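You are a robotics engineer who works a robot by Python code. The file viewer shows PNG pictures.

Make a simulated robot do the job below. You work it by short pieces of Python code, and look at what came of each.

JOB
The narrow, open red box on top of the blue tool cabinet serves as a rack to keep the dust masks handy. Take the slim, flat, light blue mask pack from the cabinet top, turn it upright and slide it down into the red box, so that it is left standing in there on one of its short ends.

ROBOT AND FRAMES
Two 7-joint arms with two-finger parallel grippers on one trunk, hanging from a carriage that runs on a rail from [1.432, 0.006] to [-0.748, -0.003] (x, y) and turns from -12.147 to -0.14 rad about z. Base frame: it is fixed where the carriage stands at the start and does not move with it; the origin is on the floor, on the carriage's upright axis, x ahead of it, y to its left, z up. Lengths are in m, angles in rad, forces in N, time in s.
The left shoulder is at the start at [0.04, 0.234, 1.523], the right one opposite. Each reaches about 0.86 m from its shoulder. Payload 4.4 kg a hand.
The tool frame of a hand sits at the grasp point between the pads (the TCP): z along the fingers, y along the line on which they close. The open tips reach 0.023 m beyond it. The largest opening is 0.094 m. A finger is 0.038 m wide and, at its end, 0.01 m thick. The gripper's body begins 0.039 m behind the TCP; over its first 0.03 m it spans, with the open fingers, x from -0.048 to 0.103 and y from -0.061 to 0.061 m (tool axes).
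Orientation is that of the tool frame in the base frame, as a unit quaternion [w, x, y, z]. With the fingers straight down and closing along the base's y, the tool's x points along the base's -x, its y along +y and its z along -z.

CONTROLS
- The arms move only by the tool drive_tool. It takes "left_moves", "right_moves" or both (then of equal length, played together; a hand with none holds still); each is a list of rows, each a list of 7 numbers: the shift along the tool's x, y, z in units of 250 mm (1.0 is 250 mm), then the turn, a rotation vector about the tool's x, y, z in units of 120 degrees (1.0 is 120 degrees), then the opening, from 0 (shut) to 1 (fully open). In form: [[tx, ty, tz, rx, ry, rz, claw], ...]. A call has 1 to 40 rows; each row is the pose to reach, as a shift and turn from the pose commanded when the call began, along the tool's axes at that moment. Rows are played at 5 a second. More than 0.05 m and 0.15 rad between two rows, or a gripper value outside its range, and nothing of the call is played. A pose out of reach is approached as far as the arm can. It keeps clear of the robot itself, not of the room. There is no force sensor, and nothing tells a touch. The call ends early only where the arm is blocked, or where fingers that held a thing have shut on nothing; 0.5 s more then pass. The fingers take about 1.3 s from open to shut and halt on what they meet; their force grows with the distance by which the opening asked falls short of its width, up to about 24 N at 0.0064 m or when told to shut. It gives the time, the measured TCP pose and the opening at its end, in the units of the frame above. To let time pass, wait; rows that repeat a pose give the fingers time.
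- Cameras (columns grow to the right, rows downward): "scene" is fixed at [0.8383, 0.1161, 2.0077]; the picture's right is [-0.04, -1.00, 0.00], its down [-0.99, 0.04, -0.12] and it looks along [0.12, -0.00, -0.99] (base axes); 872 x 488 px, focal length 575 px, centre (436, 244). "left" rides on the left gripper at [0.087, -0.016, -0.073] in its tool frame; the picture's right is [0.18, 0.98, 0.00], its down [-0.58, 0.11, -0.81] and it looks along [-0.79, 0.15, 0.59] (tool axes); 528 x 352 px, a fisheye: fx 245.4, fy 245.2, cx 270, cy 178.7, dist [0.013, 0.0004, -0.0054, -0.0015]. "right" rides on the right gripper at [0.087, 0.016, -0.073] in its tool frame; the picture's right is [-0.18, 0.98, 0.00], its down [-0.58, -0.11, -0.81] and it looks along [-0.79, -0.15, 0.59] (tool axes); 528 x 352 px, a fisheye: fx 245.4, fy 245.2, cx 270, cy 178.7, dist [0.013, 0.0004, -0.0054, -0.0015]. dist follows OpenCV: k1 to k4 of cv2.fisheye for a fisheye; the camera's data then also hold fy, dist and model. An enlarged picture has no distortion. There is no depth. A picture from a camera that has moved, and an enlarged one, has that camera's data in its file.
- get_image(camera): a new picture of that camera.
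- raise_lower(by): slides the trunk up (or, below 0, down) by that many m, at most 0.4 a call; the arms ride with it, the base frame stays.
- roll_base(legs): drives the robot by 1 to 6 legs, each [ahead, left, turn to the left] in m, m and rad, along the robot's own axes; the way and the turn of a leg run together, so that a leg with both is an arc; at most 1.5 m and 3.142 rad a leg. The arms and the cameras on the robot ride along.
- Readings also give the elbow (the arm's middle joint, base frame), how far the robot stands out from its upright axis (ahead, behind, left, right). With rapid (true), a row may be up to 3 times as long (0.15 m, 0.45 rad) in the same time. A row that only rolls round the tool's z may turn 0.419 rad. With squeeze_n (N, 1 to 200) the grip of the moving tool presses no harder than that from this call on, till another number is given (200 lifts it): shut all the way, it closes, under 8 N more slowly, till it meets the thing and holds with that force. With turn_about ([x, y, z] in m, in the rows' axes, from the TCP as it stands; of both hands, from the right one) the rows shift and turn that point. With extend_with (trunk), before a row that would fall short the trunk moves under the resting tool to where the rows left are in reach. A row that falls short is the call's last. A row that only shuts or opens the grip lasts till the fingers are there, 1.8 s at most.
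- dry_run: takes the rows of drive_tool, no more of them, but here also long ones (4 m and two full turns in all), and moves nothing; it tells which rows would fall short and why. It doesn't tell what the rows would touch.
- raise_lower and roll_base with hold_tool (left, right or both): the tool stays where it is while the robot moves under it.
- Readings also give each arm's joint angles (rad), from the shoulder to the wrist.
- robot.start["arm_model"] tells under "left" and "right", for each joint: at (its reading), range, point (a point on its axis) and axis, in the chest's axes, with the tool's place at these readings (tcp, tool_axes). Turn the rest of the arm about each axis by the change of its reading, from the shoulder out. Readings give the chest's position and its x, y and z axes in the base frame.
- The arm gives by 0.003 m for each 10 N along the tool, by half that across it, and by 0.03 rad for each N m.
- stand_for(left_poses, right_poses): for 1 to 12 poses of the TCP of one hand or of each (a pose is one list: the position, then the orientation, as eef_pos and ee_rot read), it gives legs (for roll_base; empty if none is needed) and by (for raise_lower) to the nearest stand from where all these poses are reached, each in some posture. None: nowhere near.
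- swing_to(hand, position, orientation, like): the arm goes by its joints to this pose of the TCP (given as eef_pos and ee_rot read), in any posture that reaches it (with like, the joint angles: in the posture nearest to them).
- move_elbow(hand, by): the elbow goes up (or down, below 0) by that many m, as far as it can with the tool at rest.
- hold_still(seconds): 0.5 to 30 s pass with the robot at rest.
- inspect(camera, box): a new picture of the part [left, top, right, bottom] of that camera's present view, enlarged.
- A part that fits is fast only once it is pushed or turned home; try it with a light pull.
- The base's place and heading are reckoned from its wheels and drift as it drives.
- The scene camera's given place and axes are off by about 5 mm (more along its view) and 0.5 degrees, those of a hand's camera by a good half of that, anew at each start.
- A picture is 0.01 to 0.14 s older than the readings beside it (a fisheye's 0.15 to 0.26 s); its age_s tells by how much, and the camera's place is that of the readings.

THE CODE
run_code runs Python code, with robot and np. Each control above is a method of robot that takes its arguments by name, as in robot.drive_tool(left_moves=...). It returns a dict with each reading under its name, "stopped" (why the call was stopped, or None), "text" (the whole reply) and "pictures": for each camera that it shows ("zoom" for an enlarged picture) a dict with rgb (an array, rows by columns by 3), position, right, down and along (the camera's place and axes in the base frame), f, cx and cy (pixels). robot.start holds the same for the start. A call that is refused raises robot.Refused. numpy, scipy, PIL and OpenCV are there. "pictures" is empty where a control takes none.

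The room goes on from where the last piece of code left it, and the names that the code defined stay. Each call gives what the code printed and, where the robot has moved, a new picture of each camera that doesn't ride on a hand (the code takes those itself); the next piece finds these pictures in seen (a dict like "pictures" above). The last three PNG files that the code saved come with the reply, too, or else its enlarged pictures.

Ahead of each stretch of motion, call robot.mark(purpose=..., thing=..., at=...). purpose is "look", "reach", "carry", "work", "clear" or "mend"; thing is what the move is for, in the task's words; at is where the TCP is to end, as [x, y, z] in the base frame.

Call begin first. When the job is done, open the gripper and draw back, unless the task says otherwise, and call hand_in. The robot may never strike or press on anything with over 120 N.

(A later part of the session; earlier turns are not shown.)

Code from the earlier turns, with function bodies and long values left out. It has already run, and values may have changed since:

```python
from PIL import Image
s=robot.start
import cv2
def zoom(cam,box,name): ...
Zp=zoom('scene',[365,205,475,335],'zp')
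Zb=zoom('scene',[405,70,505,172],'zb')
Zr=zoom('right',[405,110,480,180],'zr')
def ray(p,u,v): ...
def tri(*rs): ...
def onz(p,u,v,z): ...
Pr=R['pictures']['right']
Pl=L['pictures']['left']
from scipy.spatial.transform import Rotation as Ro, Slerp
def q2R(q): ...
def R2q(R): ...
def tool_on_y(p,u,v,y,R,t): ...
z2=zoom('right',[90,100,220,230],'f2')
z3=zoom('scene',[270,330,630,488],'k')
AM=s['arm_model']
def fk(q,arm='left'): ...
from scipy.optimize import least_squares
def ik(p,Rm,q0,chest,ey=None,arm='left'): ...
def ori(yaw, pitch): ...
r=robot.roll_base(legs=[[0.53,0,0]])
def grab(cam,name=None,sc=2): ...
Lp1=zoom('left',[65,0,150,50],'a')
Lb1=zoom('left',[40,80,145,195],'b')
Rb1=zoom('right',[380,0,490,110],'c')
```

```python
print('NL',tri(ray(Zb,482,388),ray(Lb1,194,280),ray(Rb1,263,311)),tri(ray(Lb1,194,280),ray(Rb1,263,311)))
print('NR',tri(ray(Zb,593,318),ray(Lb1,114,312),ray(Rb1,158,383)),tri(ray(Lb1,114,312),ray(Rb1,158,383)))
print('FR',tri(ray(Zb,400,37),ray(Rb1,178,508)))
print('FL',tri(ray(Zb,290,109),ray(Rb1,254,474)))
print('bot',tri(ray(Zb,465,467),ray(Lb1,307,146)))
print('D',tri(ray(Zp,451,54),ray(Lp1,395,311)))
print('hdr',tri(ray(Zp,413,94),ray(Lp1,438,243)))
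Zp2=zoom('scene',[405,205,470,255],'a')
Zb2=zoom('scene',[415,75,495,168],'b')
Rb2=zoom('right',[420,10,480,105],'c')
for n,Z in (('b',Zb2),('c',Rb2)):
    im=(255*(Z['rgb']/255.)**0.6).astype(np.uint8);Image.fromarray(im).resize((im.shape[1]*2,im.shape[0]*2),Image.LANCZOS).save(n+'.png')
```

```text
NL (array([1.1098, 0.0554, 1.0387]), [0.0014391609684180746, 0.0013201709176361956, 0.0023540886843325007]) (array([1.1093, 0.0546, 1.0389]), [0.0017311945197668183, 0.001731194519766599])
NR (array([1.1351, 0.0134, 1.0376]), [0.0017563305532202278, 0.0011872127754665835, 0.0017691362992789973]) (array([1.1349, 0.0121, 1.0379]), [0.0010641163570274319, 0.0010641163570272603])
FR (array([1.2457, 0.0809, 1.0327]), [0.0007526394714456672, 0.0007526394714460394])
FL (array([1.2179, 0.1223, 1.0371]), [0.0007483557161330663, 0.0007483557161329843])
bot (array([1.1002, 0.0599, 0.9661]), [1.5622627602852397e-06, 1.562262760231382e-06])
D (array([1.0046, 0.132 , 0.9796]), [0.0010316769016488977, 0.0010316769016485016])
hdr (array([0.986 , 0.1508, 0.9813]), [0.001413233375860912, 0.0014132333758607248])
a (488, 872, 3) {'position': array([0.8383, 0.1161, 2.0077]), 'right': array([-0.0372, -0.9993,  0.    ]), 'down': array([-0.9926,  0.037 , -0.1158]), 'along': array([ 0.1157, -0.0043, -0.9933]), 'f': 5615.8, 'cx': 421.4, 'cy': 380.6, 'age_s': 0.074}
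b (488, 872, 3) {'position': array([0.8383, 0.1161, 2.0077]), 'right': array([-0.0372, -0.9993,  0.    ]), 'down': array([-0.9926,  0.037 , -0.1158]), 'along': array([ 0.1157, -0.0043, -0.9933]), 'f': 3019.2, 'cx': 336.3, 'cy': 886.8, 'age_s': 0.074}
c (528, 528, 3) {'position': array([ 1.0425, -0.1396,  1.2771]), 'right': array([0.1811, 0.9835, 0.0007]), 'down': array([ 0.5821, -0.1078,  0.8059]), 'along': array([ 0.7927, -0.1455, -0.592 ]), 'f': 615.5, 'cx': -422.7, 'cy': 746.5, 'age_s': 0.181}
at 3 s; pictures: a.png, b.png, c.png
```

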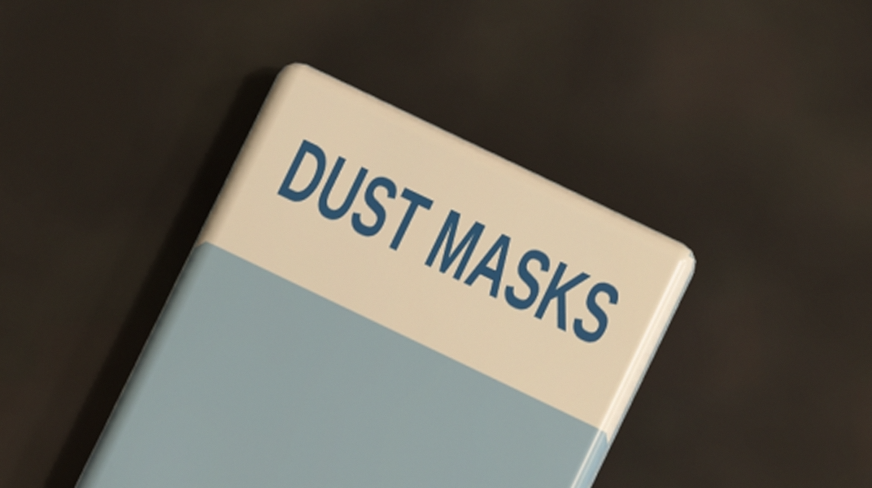

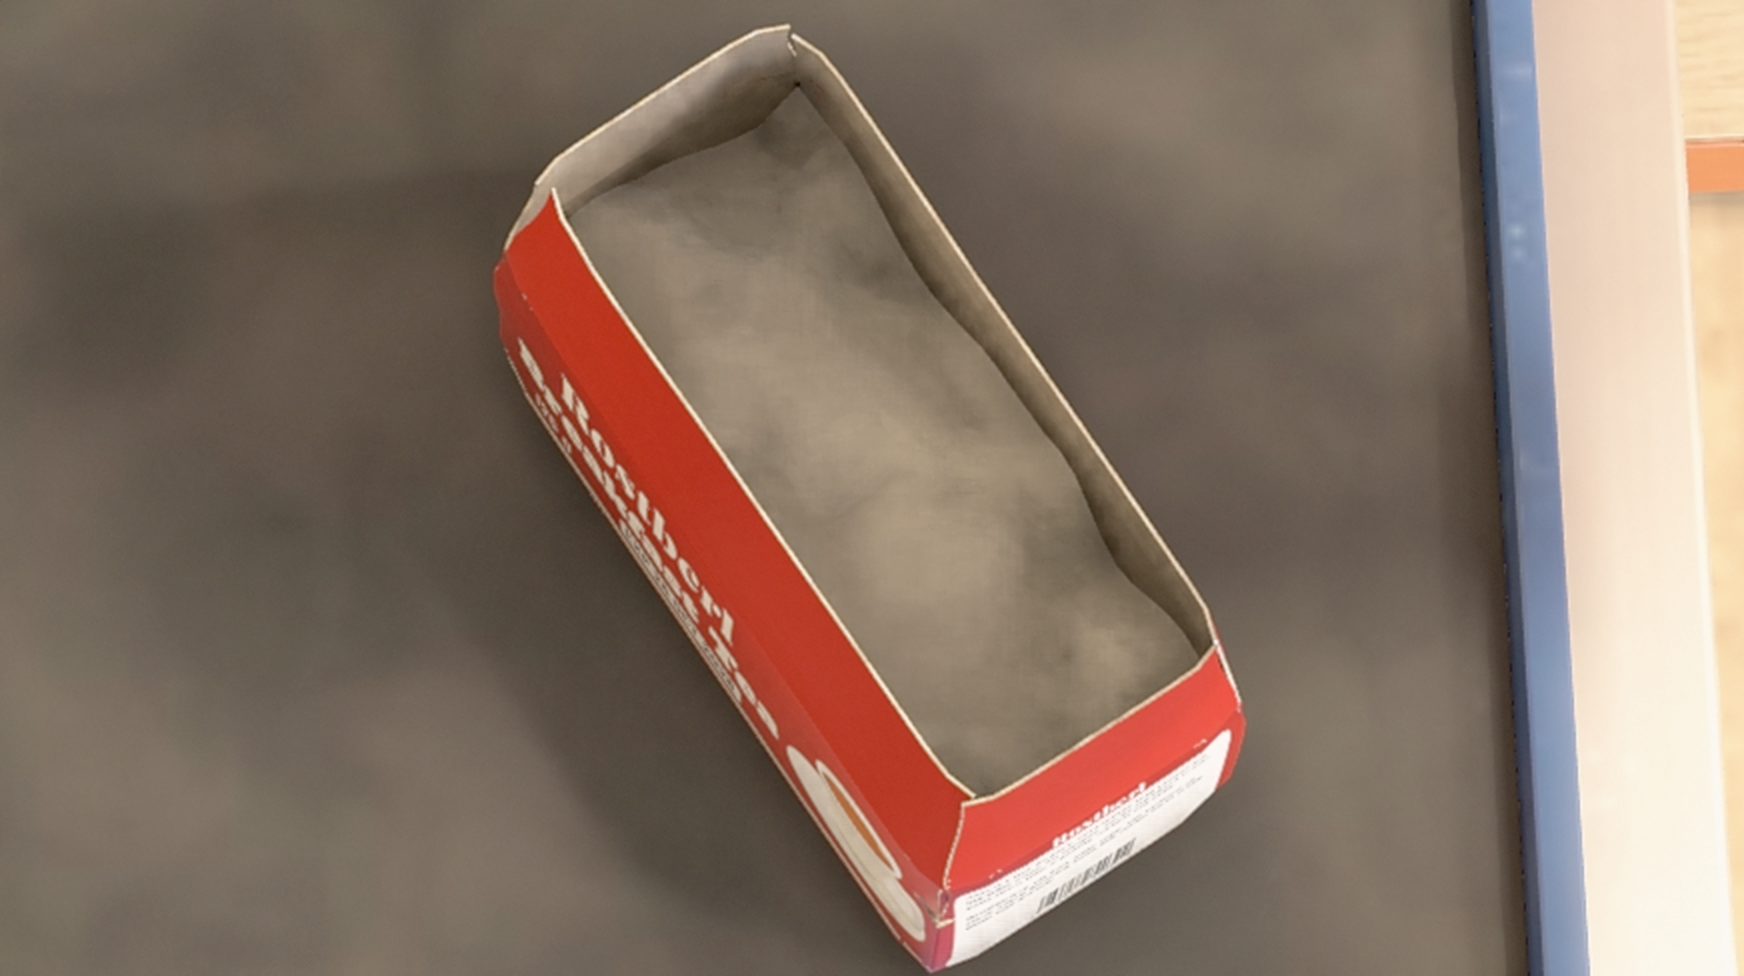

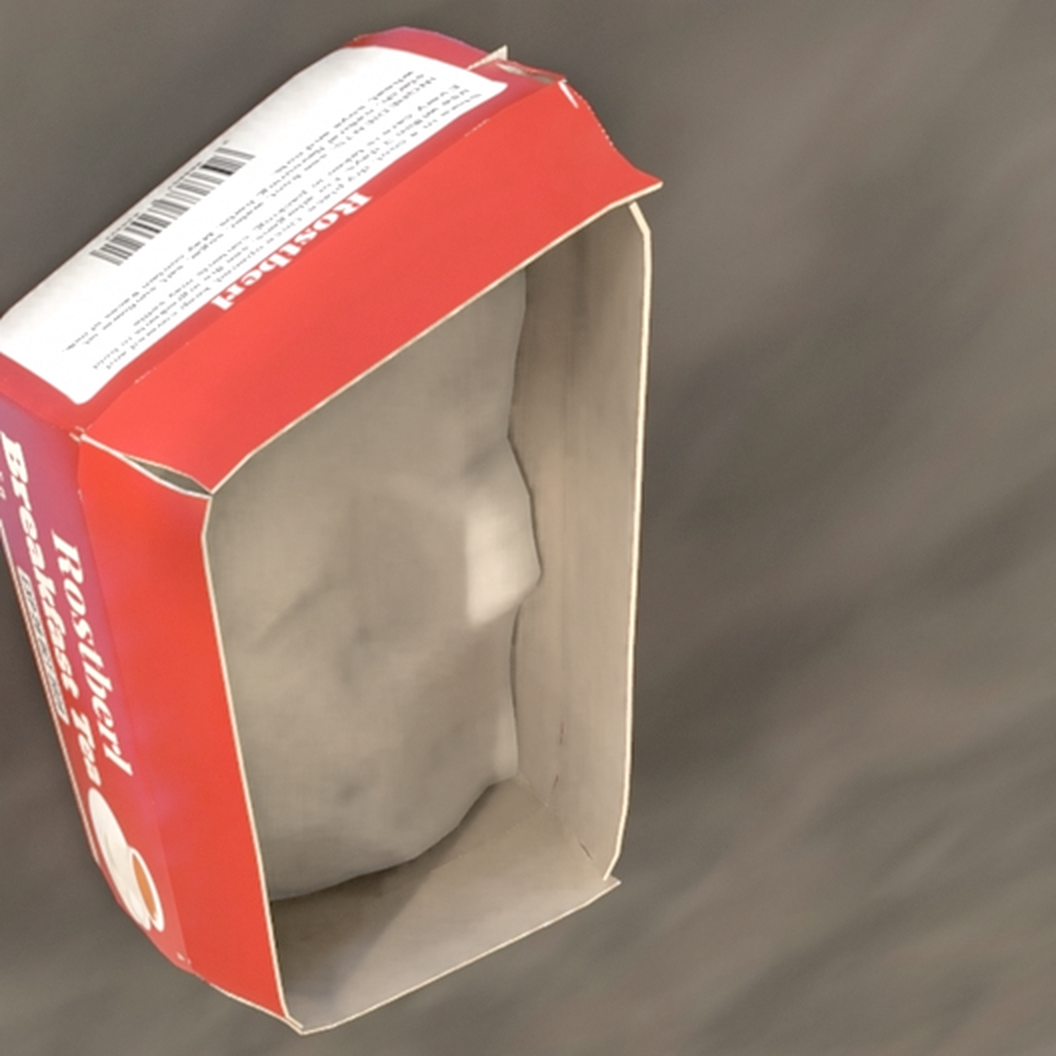

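```python
def proj(p,X):
    X=np.asarray(X,float);D=X-np.array(p['position'])
    x=D@np.array(p['right']);y=D@np.array(p['down']);z=D@np.array(p['along'])
    if p.get('model')=='fisheye':
        r=np.hypot(x,y);th=np.arctan2(r,z);k=p['dist'];td=th*(1+k[0]*th**2+k[1]*th**4+k[2]*th**6+k[3]*th**8)
        return np.stack([p['cx']+p['f']*td*x/r,p['cy']+p['fy']*td*y/r],-1)
    return np.stack([p['cx']+p['f']*x/z,p['cy']+p['f']*y/z],-1)
bc=np.array([1.177,0.068,0]);a=np.radians(31.6);bu=np.array([np.cos(a),np.sin(a),0]);bv=np.array([-np.sin(a),np.cos(a),0])
def ortho(p,z,res=0.0004):
    U,V=np.meshgrid(np.arange(-.08,.08,res),np.arange(.04,-.04,-res))
    X=bc+U[...,None]*bu+V[...,None]*bv+np.array([0,0,z])
    m=proj(p,X).astype(np.float32);return cv2.remap(p['rgb'],m[...,0],m[...,1],cv2.INTER_LINEAR)
def enh(im):
    g=cv2.cvtColor(im,cv2.COLOR_RGB2GRAY).astype(np.float32);g=np.log(g+5)
    h=cv2.GaussianBlur(g,(0,0),1)-cv2.GaussianBlur(g,(0,0),12);return np.clip(128+h*900,0,255).astype(np.uint8)
rows=[np.hstack([enh(ortho(Zb2,z)),enh(ortho(Rb2,z))]) for z in (0.97,0.98,0.99,1.0,1.01)]
Image.fromarray(np.vstack(rows)).save('a.png')
for nm,a_,b_ in (('dark',(757,437),(355,655)),('crease',(835,515),(295,610)),('far',(690,235),(345,790))):
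    X,e=tri(ray(Zb2,a_[0]/2,a_[1]/2),ray(Rb2,b_[0]/2,b_[1]/2));print(nm,X,e,(X-bc)@bu,(X-bc)@bv)
def onplane(p,u,v,n,c):
    o,d=ray(p,u,v);X=o+d*((c-o)@n)/(d@n);return np.array([(X-bc)@bu,(X-bc)@bv,X[2]])
print('left wall',[onplane(Rb2,u/2,v/2,bv,bc+bv*0.03) for u,v in ((525,280),(510,435),(540,575),(512,680),(515,778))])
print('far wall',[onplane(Rb2,u/2,v/2,bu,bc+bu*0.068) for u,v in ((490,787),(420,855),(280,900))])
print('far wall s',[onplane(Zb2,u/2,v/2,bu,bc+bu*0.068) for u,v in ((570,213),(670,163),(760,125),(797,87))])
print('right wall s',[onplane(Zb2,u/2,v/2,bv,bc-bv*0.03) for u,v in ((850,155),(925,285),(1000,370),(1075,475),(1120,565),(1190,640))])
```

```text
dark [1.1911 0.0884 0.9842] [0.0013040666206827853, 0.001304066620682549] 0.022718825540996124 0.00993227338946544
crease [1.18   0.0748 0.9797] [0.0005489440745223665, 0.0005489440745224906] 0.006088003241972376 0.004184538256823203
far [1.2233 0.0997 0.9872] [0.005011812613389866, 0.00501181261338951] 0.056064920762728954 0.002775961280229804
left wall [array([-0.0402,  0.03  ,  0.9988]), array([-0.0124,  0.03  ,  0.9946]), array([0.0125, 0.03  , 1.0028]), array([0.0402, 0.03  , 0.9944]), array([0.0652, 0.03  , 0.995 ])]
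far wall [array([0.068 , 0.0278, 0.9912]), array([0.068 , 0.0119, 0.9997]), array([ 0.068 , -0.0099,  0.9916])]
far wall s [array([0.068 , 0.0184, 1.0079]), array([ 0.068 , -0.0022,  1.0015]), array([ 0.068 , -0.0211,  0.9924]), array([ 0.068 , -0.0288,  0.9989])]
right wall s [array([ 0.0532, -0.03  ,  0.9972]), array([ 0.0292, -0.03  ,  0.9879]), array([ 0.0067, -0.03  ,  0.9972]), array([-0.0163, -0.03  ,  0.9983]), array([-0.0315, -0.03  ,  0.9878]), array([-0.0515, -0.03  ,  0.9982])]
at 3 s; pictures: a.png
```

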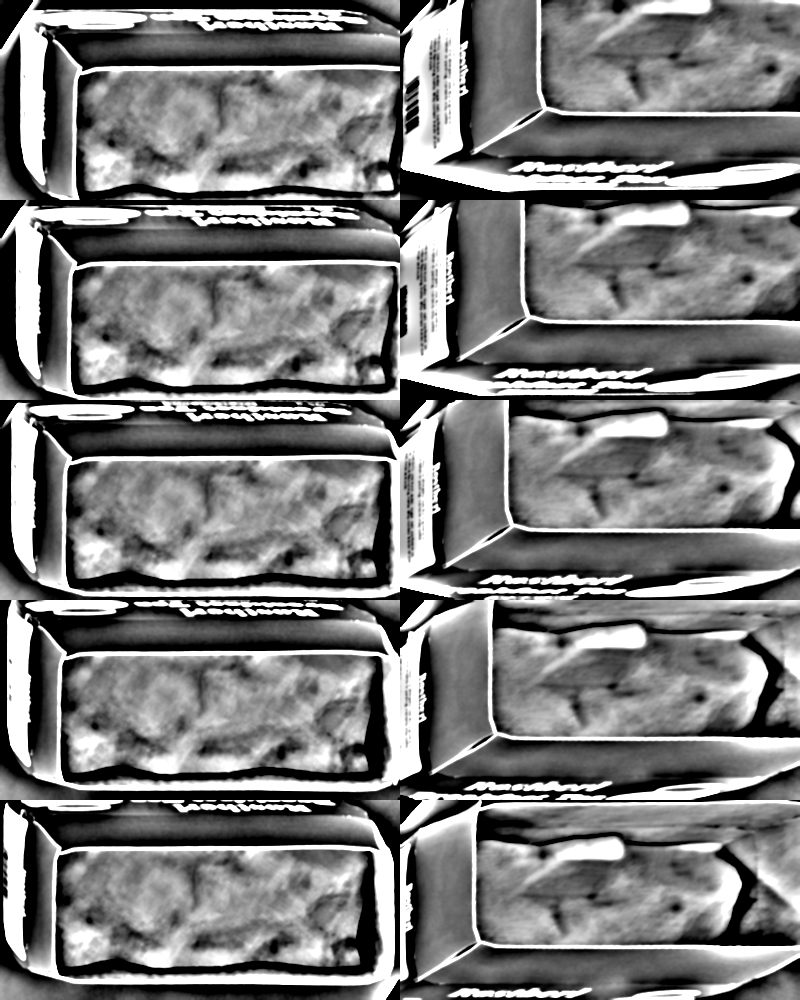

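```python
C=[onz(Zp,*c,0.976) for c in ((444,21),(604,94),(433,459),(269,380))]
pu=(C[0]+C[1]-C[2]-C[3]);plen=np.linalg.norm(pu)/2;pu/=np.linalg.norm(pu);pv=np.array([-pu[1],pu[0],0])
hd=(C[0]+C[1])/2;g=hd-pu*0.035;print(hd,g,plen,(C[0]-C[1])@pv,(C[3]-C[2])@pv)
cmd=[np.array(r['left_eef_pos']),q2R(r['left_ee_rot'])]
def mkrows(poses):
    p0,R0=cmd
    return [[*(R0.T@(p-p0)/0.25),*(Ro.from_matrix(R0.T@Rm).as_rotvec()/np.radians(120)),c] for p,Rm,c in poses]
def play(poses,**k):
    global r
    r=robot.drive_tool(left_moves=[[float(x) for x in w] for w in mkrows(poses)],**k)
    cmd[0],cmd[1]=poses[-1][0].copy(),poses[-1][1].copy()
    print('stopped',r['stopped'],'cmd',cmd[0]);print({k:r[k] for k in r if k.startswith('left') or k in('time','chest position')})
    return r
def line(p,Rm,n,c):
    p0,R0=cmd;rv=Ro.from_matrix(R0.T@Rm).as_rotvec();out=[]
    for i in range(1,n+1):
        t=i/n;t=t*t*(3-2*t);out.append((p0+(np.array(p)-p0)*t,R0@Ro.from_rotvec(rv*t).as_matrix(),c))
    return out
robot.mark(purpose='reach',thing='light blue mask pack',at=[float(g[0]),float(g[1]),0.992])
play(line([g[0],g[1],1.035],ori(-27.5,0),9,1.0))
Pl2=grab('left')
Lp2=zoom('left',[150,0,400,170],'a')
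```

```text
[1.0012 0.0966 0.976 ] [0.9702 0.1128 0.976 ] 0.1920516095201252 0.085095769353829 0.08639816996607753
stopped None cmd [0.9702 0.1128 1.035 ]
{'time': 5.5, 'left_eef_pos': [0.9713, 0.1127, 1.0338], 'left_ee_rot': [-0.001, 0.235, 0.972, 0.002], 'left_grip_width': 0.0943, 'left_joint angles': [0.206, 0.063, -0.435, 1.607, 0.143, -1.77, -0.033], 'left_elbow': [0.6759, 0.2448, 1.1632], "left joints allow a turn about the tool's z of": [3.665, -1.047], 'chest position': [0.5305, 0.0027, 1.5232]}
a (528, 528, 3) {'position': array([0.887 , 0.1373, 1.1059]), 'right': array([0.2858, 0.9583, 0.0025]), 'down': array([ 0.5682, -0.1715,  0.8048]), 'along': array([ 0.7716, -0.2287, -0.5935]), 'f': 378.5, 'cx': 250.5, 'cy': 461.4, 'age_s': 0.215}
at 5 s; pictures: scene, left.png, a.png
```

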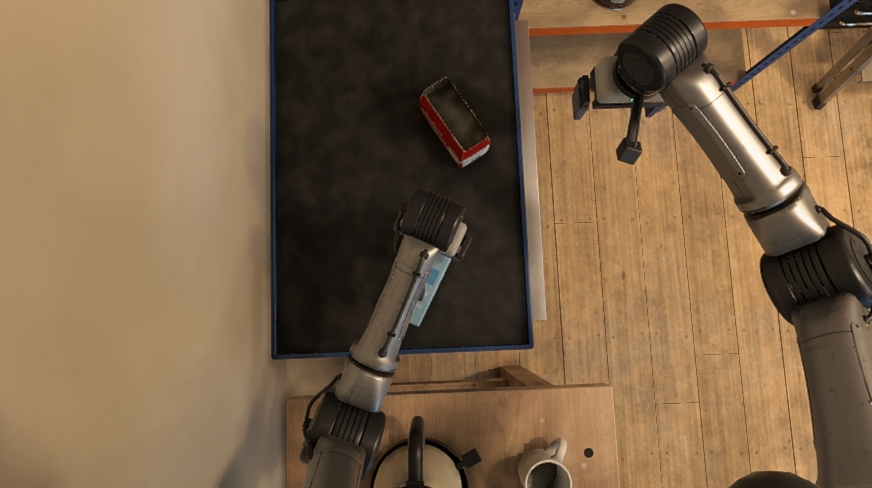

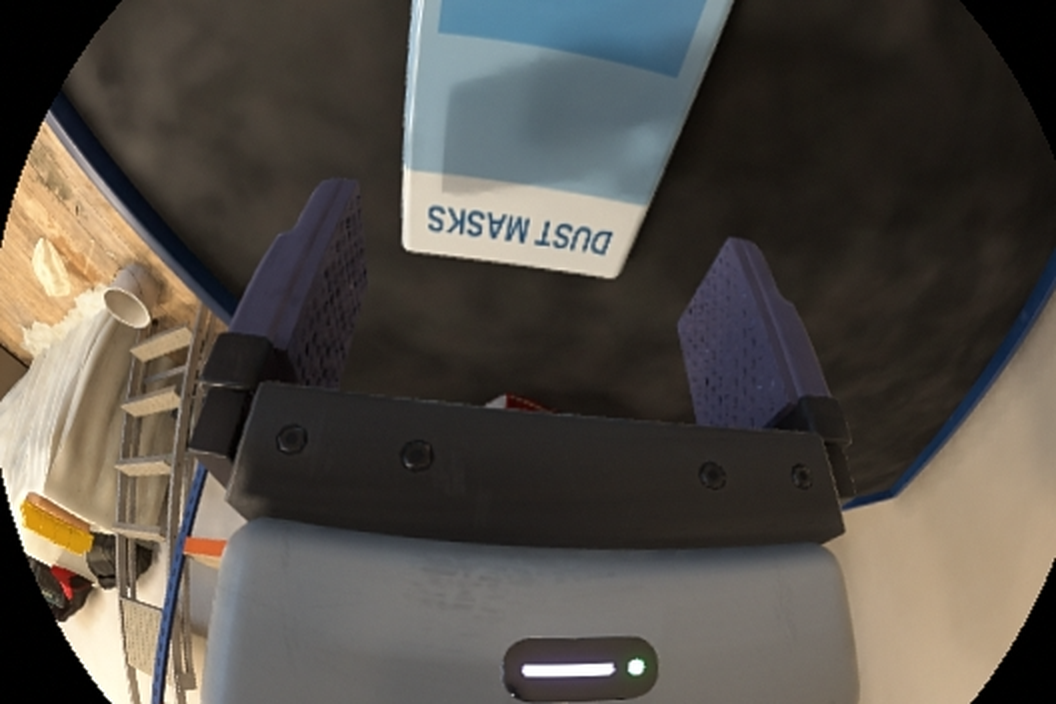

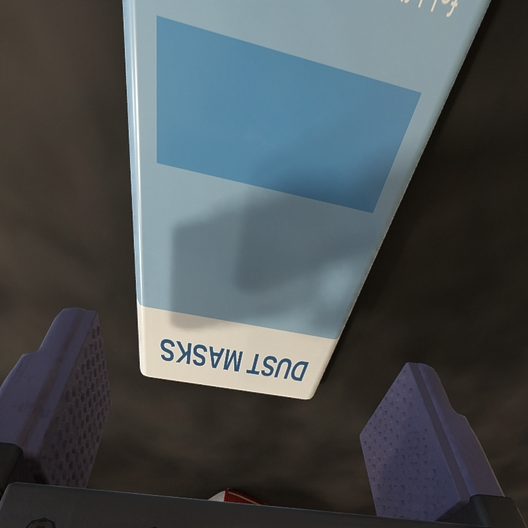

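```python
Rt=q2R(r['left_ee_rot']);pt=np.array(r['left_eef_pos'])
A=[(157,15),(420,93),(373,213),(157,162)];Bq=[(486,304),(356,241),(381,188),(511,250)]
for z in (0.972,0.976,0.98,0.984):
    a_=[onz(Lp2,*c,z) for c in A];b_=[onz(Zp,*c,z) for c in Bq]
    print(z,np.array([np.linalg.norm(a_[i]-a_[(i+1)%4]) for i in range(4)]),np.array([np.linalg.norm(b_[i]-b_[(i+1)%4]) for i in range(4)]),np.mean(a_,0)-np.mean(b_,0))
print('D',tri(ray(Lp1,395,311),ray(Lp2,301,382)),'hdr',tri(ray(Lp1,438,243),ray(Lp2,335,339)))
for c in ((123,0),(130,160),(137,305),(140,370),(490,0),(388,223),(337,339),(313,395),(230,389)):
    print(c,Rt.T@(onz(Lp2,*c,0.977)-pt))
for c in ((408,362),(360,435),(97,311),(111,385)):
    o,d=ray(Lp2,*c);o=Rt.T@(o-pt);d=Rt.T@d;print('tip',o+d*(0.023-o[2])/d[2])
# thickness from the earlier oblique view: top edge and lower silhouette of the left side
n=pv;c0=C[0]
for c in ((440,243),(447,243),(462,238),(495,0),(480,0)):
    o,d=ray(Lp1,*c);print(o+d*((c0-o)@n)/(d@n))
```

```text
0.972 [0.0663 0.0279 0.0668 0.0279] [0.0694 0.0282 0.0694 0.0285] [ 0.0055 -0.0061  0.    ]
0.976 [0.0643 0.0271 0.0648 0.0271] [0.0691 0.0281 0.0691 0.0284] [ 0.0049 -0.006   0.    ]
0.98 [0.0623 0.0263 0.0628 0.0263] [0.0688 0.028  0.0688 0.0283] [ 0.0042 -0.0059  0.    ]
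0.984 [0.0604 0.0254 0.0609 0.0254] [0.0686 0.0279 0.0686 0.0282] [ 0.0036 -0.0058  0.    ]
D (array([1.0092, 0.1262, 0.9704]), [0.000655700668717548, 0.000655700668717667]) hdr (array([0.9911, 0.1443, 0.9688]), [0.0006917266506236875, 0.0006917266506236306])
(123, 0) [ 0.0745 -0.0424  0.0569]
(130, 160) [ 0.0459 -0.0428  0.0568]
(137, 305) [ 0.002  -0.0432  0.0567]
(140, 370) [-0.0289 -0.0436  0.0566]
(490, 0) [0.0891 0.0357 0.0572]
(388, 223) [0.0443 0.0346 0.057 ]
(337, 339) [0.0014 0.0344 0.0569]
(313, 395) [-0.0295  0.0345  0.0568]
(230, 389) [-0.0328 -0.0038  0.0567]
tip [0.0199 0.0459 0.023 ]
tip [-0.0159  0.0456  0.023 ]
tip [ 0.0202 -0.0471  0.023 ]
tip [-0.0071 -0.0463  0.023 ]
[0.9872 0.1519 0.982 ]
[0.988  0.1515 0.9773]
[0.9885 0.1512 0.9672]
[0.9444 0.1741 0.9697]
[0.9447 0.174  0.9782]
at 5 s; pictures: none, as the robot has not moved
```

```python
Sf=zoom('scene',[560,50,680,130],'a')
Lp3=zoom('left',[195,70,330,150],'b')
Lf=zoom('left',[130,80,230,200],'c')
for n,Z in (('a',Sf),('b',Lp3),('c',Lf)):
    im=(255*(Z['rgb']/255.)**0.7).astype(np.uint8);Image.fromarray(im).resize((im.shape[1]*2,im.shape[0]*2),Image.LANCZOS).save(n+'.png')
print(r['text'])
```

```text
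a (488, 872, 3) {'position': array([0.8383, 0.1161, 2.0077]), 'right': array([-0.0372, -0.9993,  0.    ]), 'down': array([-0.9926,  0.037 , -0.1158]), 'along': array([ 0.1157, -0.0043, -0.9933]), 'f': 3509.9, 'cx': -686.4, 'cy': 1183.4, 'age_s': 0.044}
b (528, 528, 3) {'position': array([0.887 , 0.1373, 1.1059]), 'right': array([0.2858, 0.9583, 0.0025]), 'down': array([ 0.5682, -0.1715,  0.8048]), 'along': array([ 0.7716, -0.2287, -0.5935]), 'f': 873.5, 'cx': 294.6, 'cy': 529.2, 'age_s': 0.215}
c (528, 528, 3) {'position': array([0.887 , 0.1373, 1.1059]), 'right': array([0.2858, 0.9583, 0.0025]), 'down': array([ 0.5682, -0.1715,  0.8048]), 'along': array([ 0.7716, -0.2287, -0.5935]), 'f': 914.0, 'cx': 650.3, 'cy': 438.5, 'age_s': 0.215}
time: 5.5
left_eef_pos: [0.9713, 0.1127, 1.0338]
left_ee_rot: [-0.001, 0.235, 0.972, 0.002]
left_grip_width: 0.0943
left_joint angles: [0.206, 0.063, -0.435, 1.607, 0.143, -1.77, -0.033]
left_elbow: [0.6759, 0.2448, 1.1632]
right_eef_pos: [1.1317, -0.1549, 1.2049]
right_ee_rot: [0.0, -0.001, 1.0, 0.0]
right_grip_width: 0.0943
right_joint angles: [0.904, 0.36, -0.86, 1.349, 0.855, -1.785, 0.679]
right_elbow: [0.864, -0.3407, 1.3195]
left joints allow a turn about the tool's z of: [3.665, -1.047]
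trunk travel left (down, up): [-0.66, 0.11]
robot x, y, heading: [0.5289, 0.0033, 0.001]
stands out: [0.655, 0.094, 0.311, 0.428]
chest position: [0.5305, 0.0027, 1.5232]
chest axes: [[1.0, 0.0023, -0.0001], [-0.0023, 1.0, 0.0001], [0.0001, -0.0001, 1.0]]
at 5 s; pictures: a.png, b.png, c.png
```

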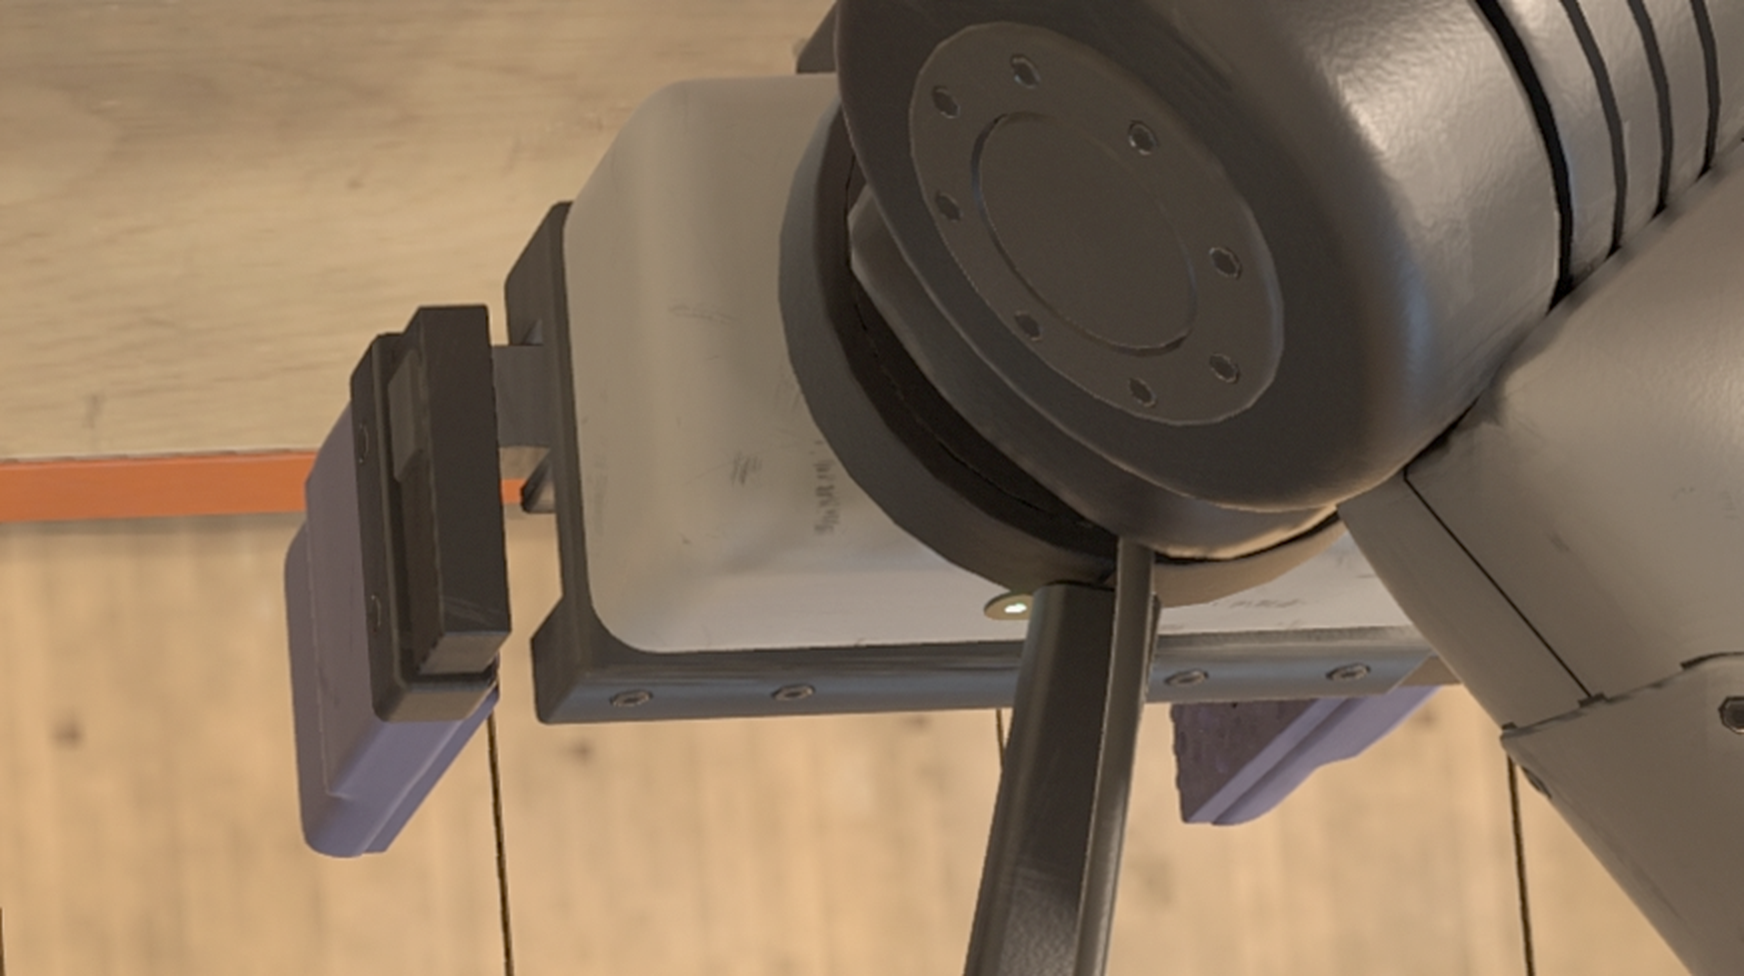

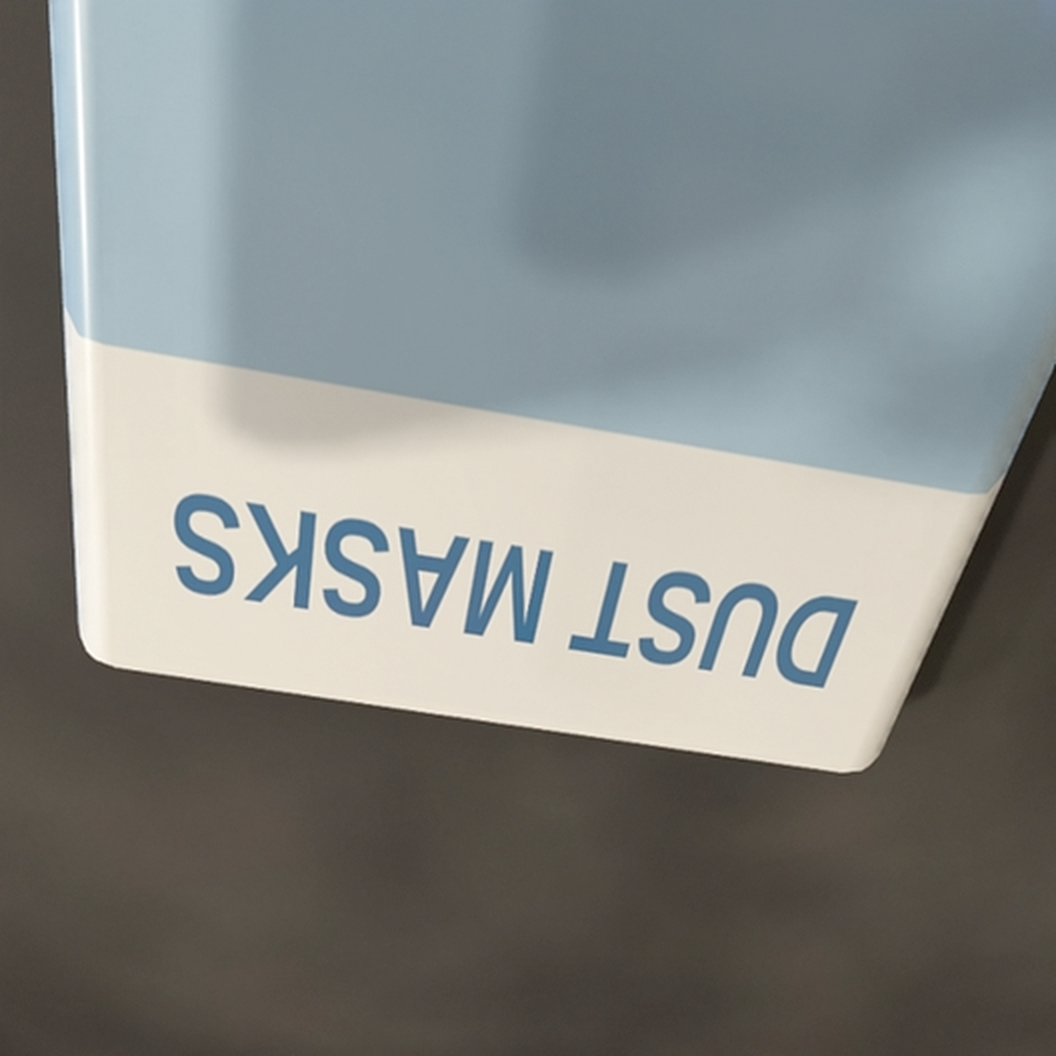

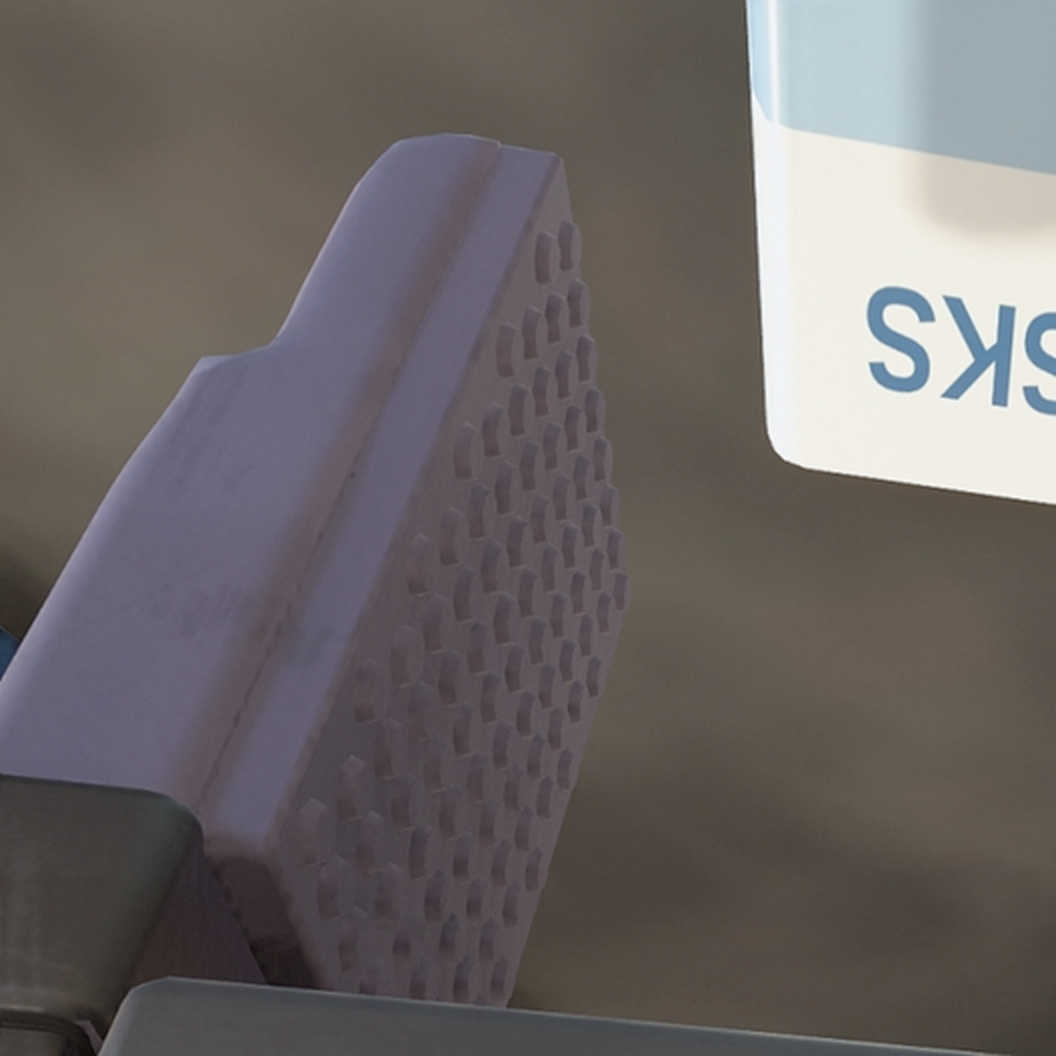

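```python
Rr=q2R(r['right_ee_rot']);pr=np.array(r['right_eef_pos'])
Rr0=q2R(s['right_ee_rot']);pr0=np.array(s['right_eef_pos'])
# (cam, picture, moved?, u, v)
obs={
'r0':[('s',Zp,0,486,304),('l',Lp2,1,157,15),('r',Zr,0,110,321)],
'r1':[('s',Zp,0,356,241),('l',Lp2,1,420,93),('r',Zr,0,216,348)],
'r2':[('s',Zp,0,381,188),('l',Lp2,1,373,213),('r',Zr,0,165,382)],
'r3':[('s',Zp,0,511,250),('l',Lp2,1,157,162)],
'Dt':[('s',Zp2,0,304,139),('l',Lp1,1,395,312),('l',Lp3,1,824/2,688/2)],
'Db':[('s',Zp2,0,276,193),('l',Lp1,1,398,269),('l',Lp3,1,859/2,600/2)],
'K':[('s',Zp2,0,565,331),('l',Lp1,1,104,107),('l',Lp3,1,245/2,502/2)],
'T':[('s',Zp2,0,434,199),('l',Lp1,1,282,236),('l',Lp3,1,568/2,649/2)],
'NL':[('s',Zb,0,482,388),('l',Lb1,1,194,280),('r',Rb1,1,263,311)],
'NR':[('s',Zb,0,593,318),('l',Lb1,1,114,312),('r',Rb1,1,158,383)],
'FR':[('s',Zb2,0,789/2,26/2),('r',Rb2,1,303/2,1032/2)],
'FL':[('s',Zb2,0,535/2,183/2),('r',Rb2,1,620/2,881/2)],
'bot':[('s',Zb,0,465,467),('l',Lb1,1,307,146)]}
names=list(obs)
def cray(x,cam,p,mv,u,v):
    i='slr'.index(cam)*6;M=np.array([p['right'],p['down'],p['along']]).T
    o,d=ray(p,u,v);o=o+M@x[i:i+3];d=M@Ro.from_rotvec(x[i+3:i+6]).apply(M.T@d)
    if cam!='s' and not mv:o=o+np.array([x[18],x[19],0])
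    return o,d
def res(x):
    X=x[22:].reshape(-1,3);e=[]
    def add(Xp,ob,sg):
        o,d=cray(x,*ob);e.extend(np.cross(Xp-o,d)/sg)
    for n,Xp in zip(names,X):
        for ob in obs[n]: add(Xp,ob,0.0003 if names.index(n)<8 else 0.001)
    e.extend((X[:8,2]-X[:8,2].mean())/0.0002)
    tx,tz=0.019+x[20],0.023+x[21]
    add(pt+Rt@[tx,-.0475,tz],('l',Lf,1,560/2,155/2),0.0006);add(pt+Rt@[tx,.0475,tz],('l',Lp2,1,408,362),0.0006);add(pt+Rt@[-tx,.0475,tz],('l',Lp2,1,360,435),0.0006)
    add(pr+Rr@[tx,.0475,tz],('s',Sf,0,386/2,852/2),0.0008);add(pr+Rr@[tx,-.0475,tz],('s',Sf,0,1184/2,822/2),0.0008)
    add(pr0+Rr0@[tx,-.0475,tz],('r',z2,1,351,130),0.001);add(pr0+Rr0@[-tx,-.0475,tz],('r',z2,1,449,272),0.001)
    e.extend(x[:22]/np.array([.005,.005,.01,.008,.008,.008]+[.002]*3+[.005]*3+[.002]*3+[.005]*3+[.004,.004,.001,.0005]))
    return e
x0=np.r_[np.zeros(22),np.concatenate([tri(*[ray(o[1],o[3],o[4]) for o in obs[n]])[0] for n in names])]
sol=least_squares(res,x0);xb=sol.x;sd=np.sqrt(np.diag(np.linalg.inv(sol.jac.T@sol.jac)))
print(sol.cost,len(sol.fun),xb[:22])
XP=dict(zip(names,xb[22:].reshape(-1,3)))
for n,e in zip(names,sd[22:].reshape(-1,3)):print(n,XP[n],e)
zt=np.mean([XP[n][2] for n in names[:8]])
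def conz(cam,p,u,v,z):
    o,d=cray(xb,cam,p,1,u,v);return o+d*(z-o[2])/d[2]
for c,dz in (((130,160),.010),((137,305),.010),((388,223),.010),((337,339),.010),((230,389),.002)):
    print(c,Rt.T@(conz('l',Lp2,*c,zt-dz)-pt))
print('rect centre',Rt.T@(np.mean([XP[n] for n in names[:4]],0)-pt))
C=[conz('s',Zp,*c,zt-0.004) for c in ((444,21),(604,94),(433,459),(269,380))];print([Rt.T@(c-pt) for c in C])
for c in ((447,243),(462,238),(495,0)):
    o,d=cray(xb,'l',Lp1,1,*c);print(o+d*((C[0]-o)@pv)/(d@pv))
```

```text
224.98584621247153 156 [ 0.0012 -0.0019  0.0201  0.0036  0.0034 -0.0011  0.001   0.001  -0.0017
 -0.0062 -0.0045  0.0054  0.0033  0.0005  0.0029 -0.0054  0.0017  0.0013
 -0.0007 -0.0022 -0.0003 -0.    ]
r0 [0.8901 0.1147 0.9726] [0.0006 0.0004 0.0009]
r1 [0.9218 0.1743 0.9725] [0.0007 0.0004 0.0009]
r2 [0.9466 0.1616 0.9725] [0.0007 0.0004 0.0009]
r3 [0.9149 0.1017 0.9725] [0.0007 0.0004 0.0009]
Dt [1.0093 0.1267 0.9725] [0.0007 0.0004 0.0009]
Db [0.9991 0.1321 0.9725] [0.0007 0.0004 0.0009]
K [0.9743 0.0789 0.9728] [0.0007 0.0004 0.0009]
T [0.997  0.1033 0.9724] [0.0007 0.0004 0.0009]
NL [1.1115 0.0535 1.041 ] [0.001  0.0009 0.0015]
NR [1.1362 0.0121 1.0405] [0.0011 0.0009 0.0015]
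FR [1.243  0.0777 1.0417] [0.0017 0.0011 0.0023]
FL [1.2179 0.1201 1.0412] [0.0015 0.0012 0.0023]
bot [1.1037 0.0555 0.9626] [0.0013 0.0011 0.0023]
(130, 160) [ 0.0411 -0.0453  0.0712]
(137, 305) [-0.0087 -0.0462  0.0711]
(388, 223) [0.0385 0.0421 0.0715]
(337, 339) [-0.01    0.0416  0.0714]
(230, 389) [-0.041  -0.0027  0.0631]
rect centre [ 0.0585 -0.0018  0.0614]
[array([-0.0414,  0.0396,  0.0653]), array([-0.0418, -0.0445,  0.065 ]), array([ 0.1485, -0.0443,  0.0655]), array([0.148 , 0.0411, 0.0658])]
[0.9898 0.1482 0.9702]
[0.9905 0.1479 0.9594]
[0.9448 0.1717 0.9608]
at 5 s; pictures: none, as the robot has not moved
```

```python
e=np.array(sol.fun);print(e[:99].reshape(-1,3).round(1).tolist(),e[99:].round(1))
tgt=cmd[0]-0.0022*pv+0.004*pu;tgt[2]=1.003
play(line(tgt,cmd[1],4,1.0))
Rt4=q2R(r['left_ee_rot']);pt4=np.array(r['left_eef_pos'])
Lp4=zoom('left',[150,0,400,190],'a')
Image.fromarray(Lp4['rgb']).resize((1056,1056),Image.LANCZOS).save('a.png')
```

```text
[[-2.0, 0.2, -0.1], [2.1, 0.6, -0.0], [0.4, -1.1, -0.4], [-0.2, -0.3, -0.0], [0.1, 0.1, 0.0], [-0.0, 0.2, 0.2], [0.5, 0.4, 0.1], [-0.3, -1.0, -0.3], [-0.5, 0.9, 0.3], [-0.8, -0.3, -0.1], [0.8, 0.3, 0.1], [-0.8, -1.1, -0.1], [3.0, 2.6, -0.5], [-1.2, -1.9, -1.0], [-0.5, -2.4, -0.1], [3.1, 4.1, -1.4], [-1.4, -2.3, -1.0], [4.2, 6.2, 0.3], [-9.2, -9.7, 6.0], [3.0, 6.0, -0.7], [-0.6, -2.1, -0.1], [2.7, 2.8, -1.1], [-1.2, -1.2, -0.7], [-0.4, -0.9, -0.0], [0.3, 0.6, -0.4], [0.5, 0.1, 0.3], [0.5, -0.5, 0.2], [0.0, 0.9, -1.3], [0.3, -0.7, -0.3], [-0.0, -0.0, -0.0], [0.0, 0.0, 0.0], [-0.0, -0.1, -0.0], [-0.0, 0.0, 0.0]] [ 0.2 -0.4  0.1 -0.1  0.3 -0.3  0.4 -0.1 -0.4 -0.2 -0.4 -0.3  1.5 -0.5
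  0.6  0.3  0.1  0.3 -0.7  0.1  0.1 -0.1  0.2  0.3  0.1  0.1  0.1 -0.1
  0.1 -0.5  0.3 -0.5 -0.4  0.6 -0.9  0.2 -0.4  2.   0.5  0.4 -0.1  0.5
  0.5 -0.8 -1.2 -0.9  1.1  1.7  0.3  1.5 -1.1  0.3  0.3 -0.2 -0.6 -0.3
 -0. ]
stopped None cmd [0.9727 0.109  1.003 ]
{'time': 6.7, 'left_eef_pos': [0.9733, 0.1083, 1.003], 'left_ee_rot': [-0.001, 0.235, 0.972, 0.001], 'left_grip_width': 0.0943, 'left_joint angles': [0.209, 0.052, -0.443, 1.506, 0.136, -1.677, -0.037], 'left_elbow': [0.6749, 0.2423, 1.1607], "left joints allow a turn about the tool's z of": [3.665, -1.047], 'chest position': [0.5305, 0.0026, 1.5232]}
a (528, 528, 3) {'position': array([0.8887, 0.1347, 1.077 ]), 'right': array([0.2851, 0.9584, 0.0005]), 'down': array([ 0.5687, -0.1696,  0.8048]), 'along': array([ 0.7715, -0.2292, -0.5935]), 'f': 378.5, 'cx': 250.5, 'cy': 444.9, 'age_s': 0.202}
at 7 s; pictures: scene, a.png
```

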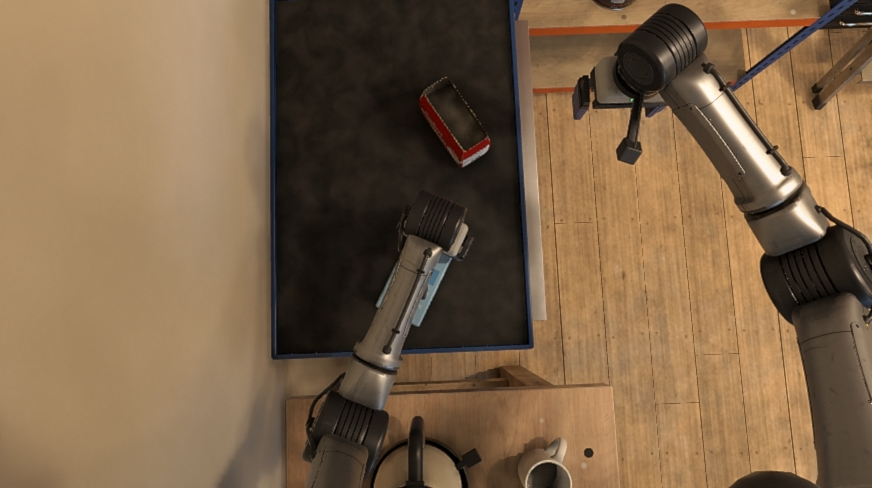

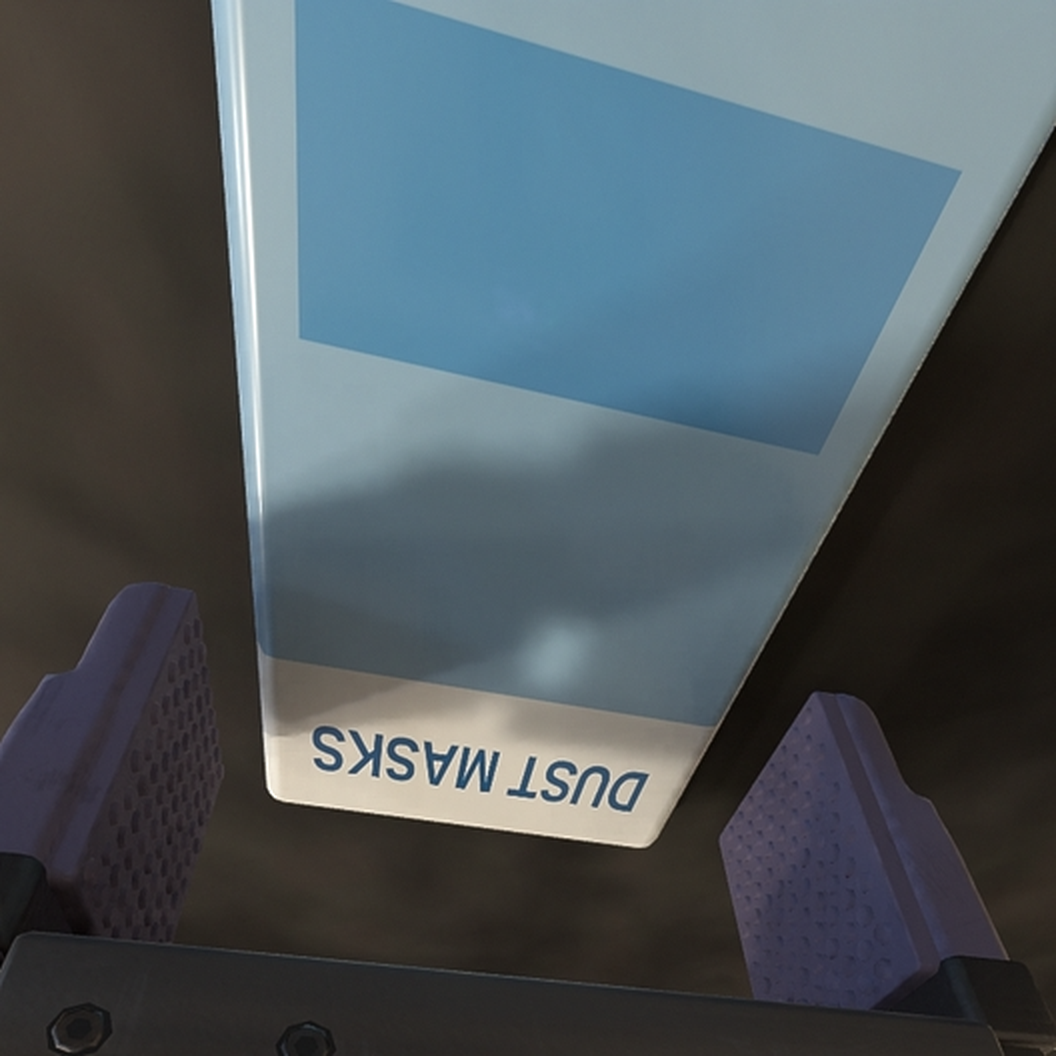

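```python
obs['K']=[('s',Zp2,0,565,331),('l',Lp3,1,245/2,502/2),('l',Lp4,1,346/2,731/2)]
obs['Dt'].append(('l',Lp4,1,632/2,812/2));obs['Db'].append(('l',Lp4,1,651/2,772/2));obs['T'].append(('l',Lp4,1,506/2,796/2))
obs['r1'].append(('l',Lp4,1,962/2,172/2));obs['r2'].append(('l',Lp4,1,819/2,455/2));obs['r3'].append(('l',Lp4,1,299/2,338/2))
sol=least_squares(res,xb,loss='soft_l1');xb=sol.x
print(sol.cost,xb[:22]);XP=dict(zip(names,xb[22:].reshape(-1,3)))
for n in names:print(n,XP[n])
zt=np.mean([XP[n][2] for n in names[:8]])
for c,dz in (((231,300),.010),((256,640),.010),((267,785),.010),((880,440),.008),((720,722),.008),((460,825),.002)):
    print(c,Rt4.T@(conz('l',Lp4,c[0]/2,c[1]/2,zt-dz)-pt4))
print('rect centre',Rt4.T@(np.mean([XP[n] for n in names[:4]],0)-pt4))
C=[conz('s',Zp,*c,zt-0.004) for c in ((444,21),(604,94),(433,459),(269,380))];print([Rt4.T@(c-pt4) for c in C])
for c in ((447,243),(462,238),(495,0)):
    o,d=cray(xb,'l',Lp1,1,*c);print(o+d*((C[0]-o)@pv)/(d@pv))
```

```text
33.86504733683904 [ 0.0026 -0.0003  0.0185  0.0043  0.002  -0.005  -0.0009  0.0024 -0.0015
  0.0048  0.0068 -0.0003  0.003   0.0003  0.0035 -0.0067  0.0059 -0.
 -0.0018 -0.0044 -0.0006  0.0001]
r0 [0.8892 0.114  0.9728]
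r1 [0.9205 0.1742 0.9727]
r2 [0.9455 0.1616 0.9727]
r3 [0.9141 0.1013 0.9727]
Dt [1.0087 0.127  0.9727]
Db [0.9984 0.1323 0.9727]
K [0.9717 0.0801 0.9728]
T [0.9967 0.1034 0.9727]
NL [1.1119 0.0544 1.0404]
NR [1.137  0.0131 1.0395]
FR [1.2429 0.0787 1.0414]
FL [1.2176 0.1211 1.0409]
bot [1.1038 0.0564 0.9625]
(231, 300) [ 0.0488 -0.043   0.0403]
(256, 640) [-0.002  -0.0431  0.0402]
(267, 785) [-0.0393 -0.0431  0.0401]
(880, 440) [0.05   0.0463 0.0385]
(720, 722) [-0.0027  0.0456  0.0383]
(460, 825) [-0.0355 -0.001   0.0322]
rect centre [0.0632 0.0006 0.0304]
[array([-0.0365,  0.0427,  0.0342]), array([-0.0372, -0.0415,  0.0341]), array([ 0.1533, -0.0421,  0.0346]), array([0.1531, 0.0434, 0.0347])]
[0.9894 0.1484 0.9728]
[0.9899 0.1481 0.9623]
[0.9443 0.1718 0.9662]
at 7 s; pictures: none, as the robot has not moved
```

```python
tgt=cmd[0]+0.0006*pv;tgt[2]=0.9852
robot.mark(purpose='reach',thing='light blue mask pack',at=[float(x) for x in tgt])
ps=line(tgt,cmd[1],4,1.0);ps.append((ps[-1][0],ps[-1][1],0.0))
play(ps,squeeze_n=18)
Lp5=zoom('left',[150,0,400,190],'a')
Image.fromarray(Lp5['rgb']).resize((1056,1056),Image.LANCZOS).save('a.png')
```

```text
stopped None cmd [0.973  0.1095 0.9852]
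{'time': 8.7, 'left_eef_pos': [0.9732, 0.111, 0.9838], 'left_ee_rot': [0.0, 0.239, 0.971, 0.0], 'left_grip_width': 0.0842, 'left_joint angles': [0.209, 0.052, -0.447, 1.452, 0.136, -1.62, -0.049], 'left_elbow': [0.6751, 0.2427, 1.1639], "left joints allow a turn about the tool's z of": [3.665, -1.047], 'chest position': [0.5305, 0.0027, 1.5232]}
a (528, 528, 3) {'position': array([0.8886, 0.1356, 1.0569]), 'right': array([0.2913, 0.9566, 0.001 ]), 'down': array([ 0.5676, -0.1736,  0.8048]), 'along': array([ 0.7701, -0.2339, -0.5935]), 'f': 378.5, 'cx': 250.5, 'cy': 444.9, 'age_s': 0.208}
at 9 s; pictures: scene, a.png
```

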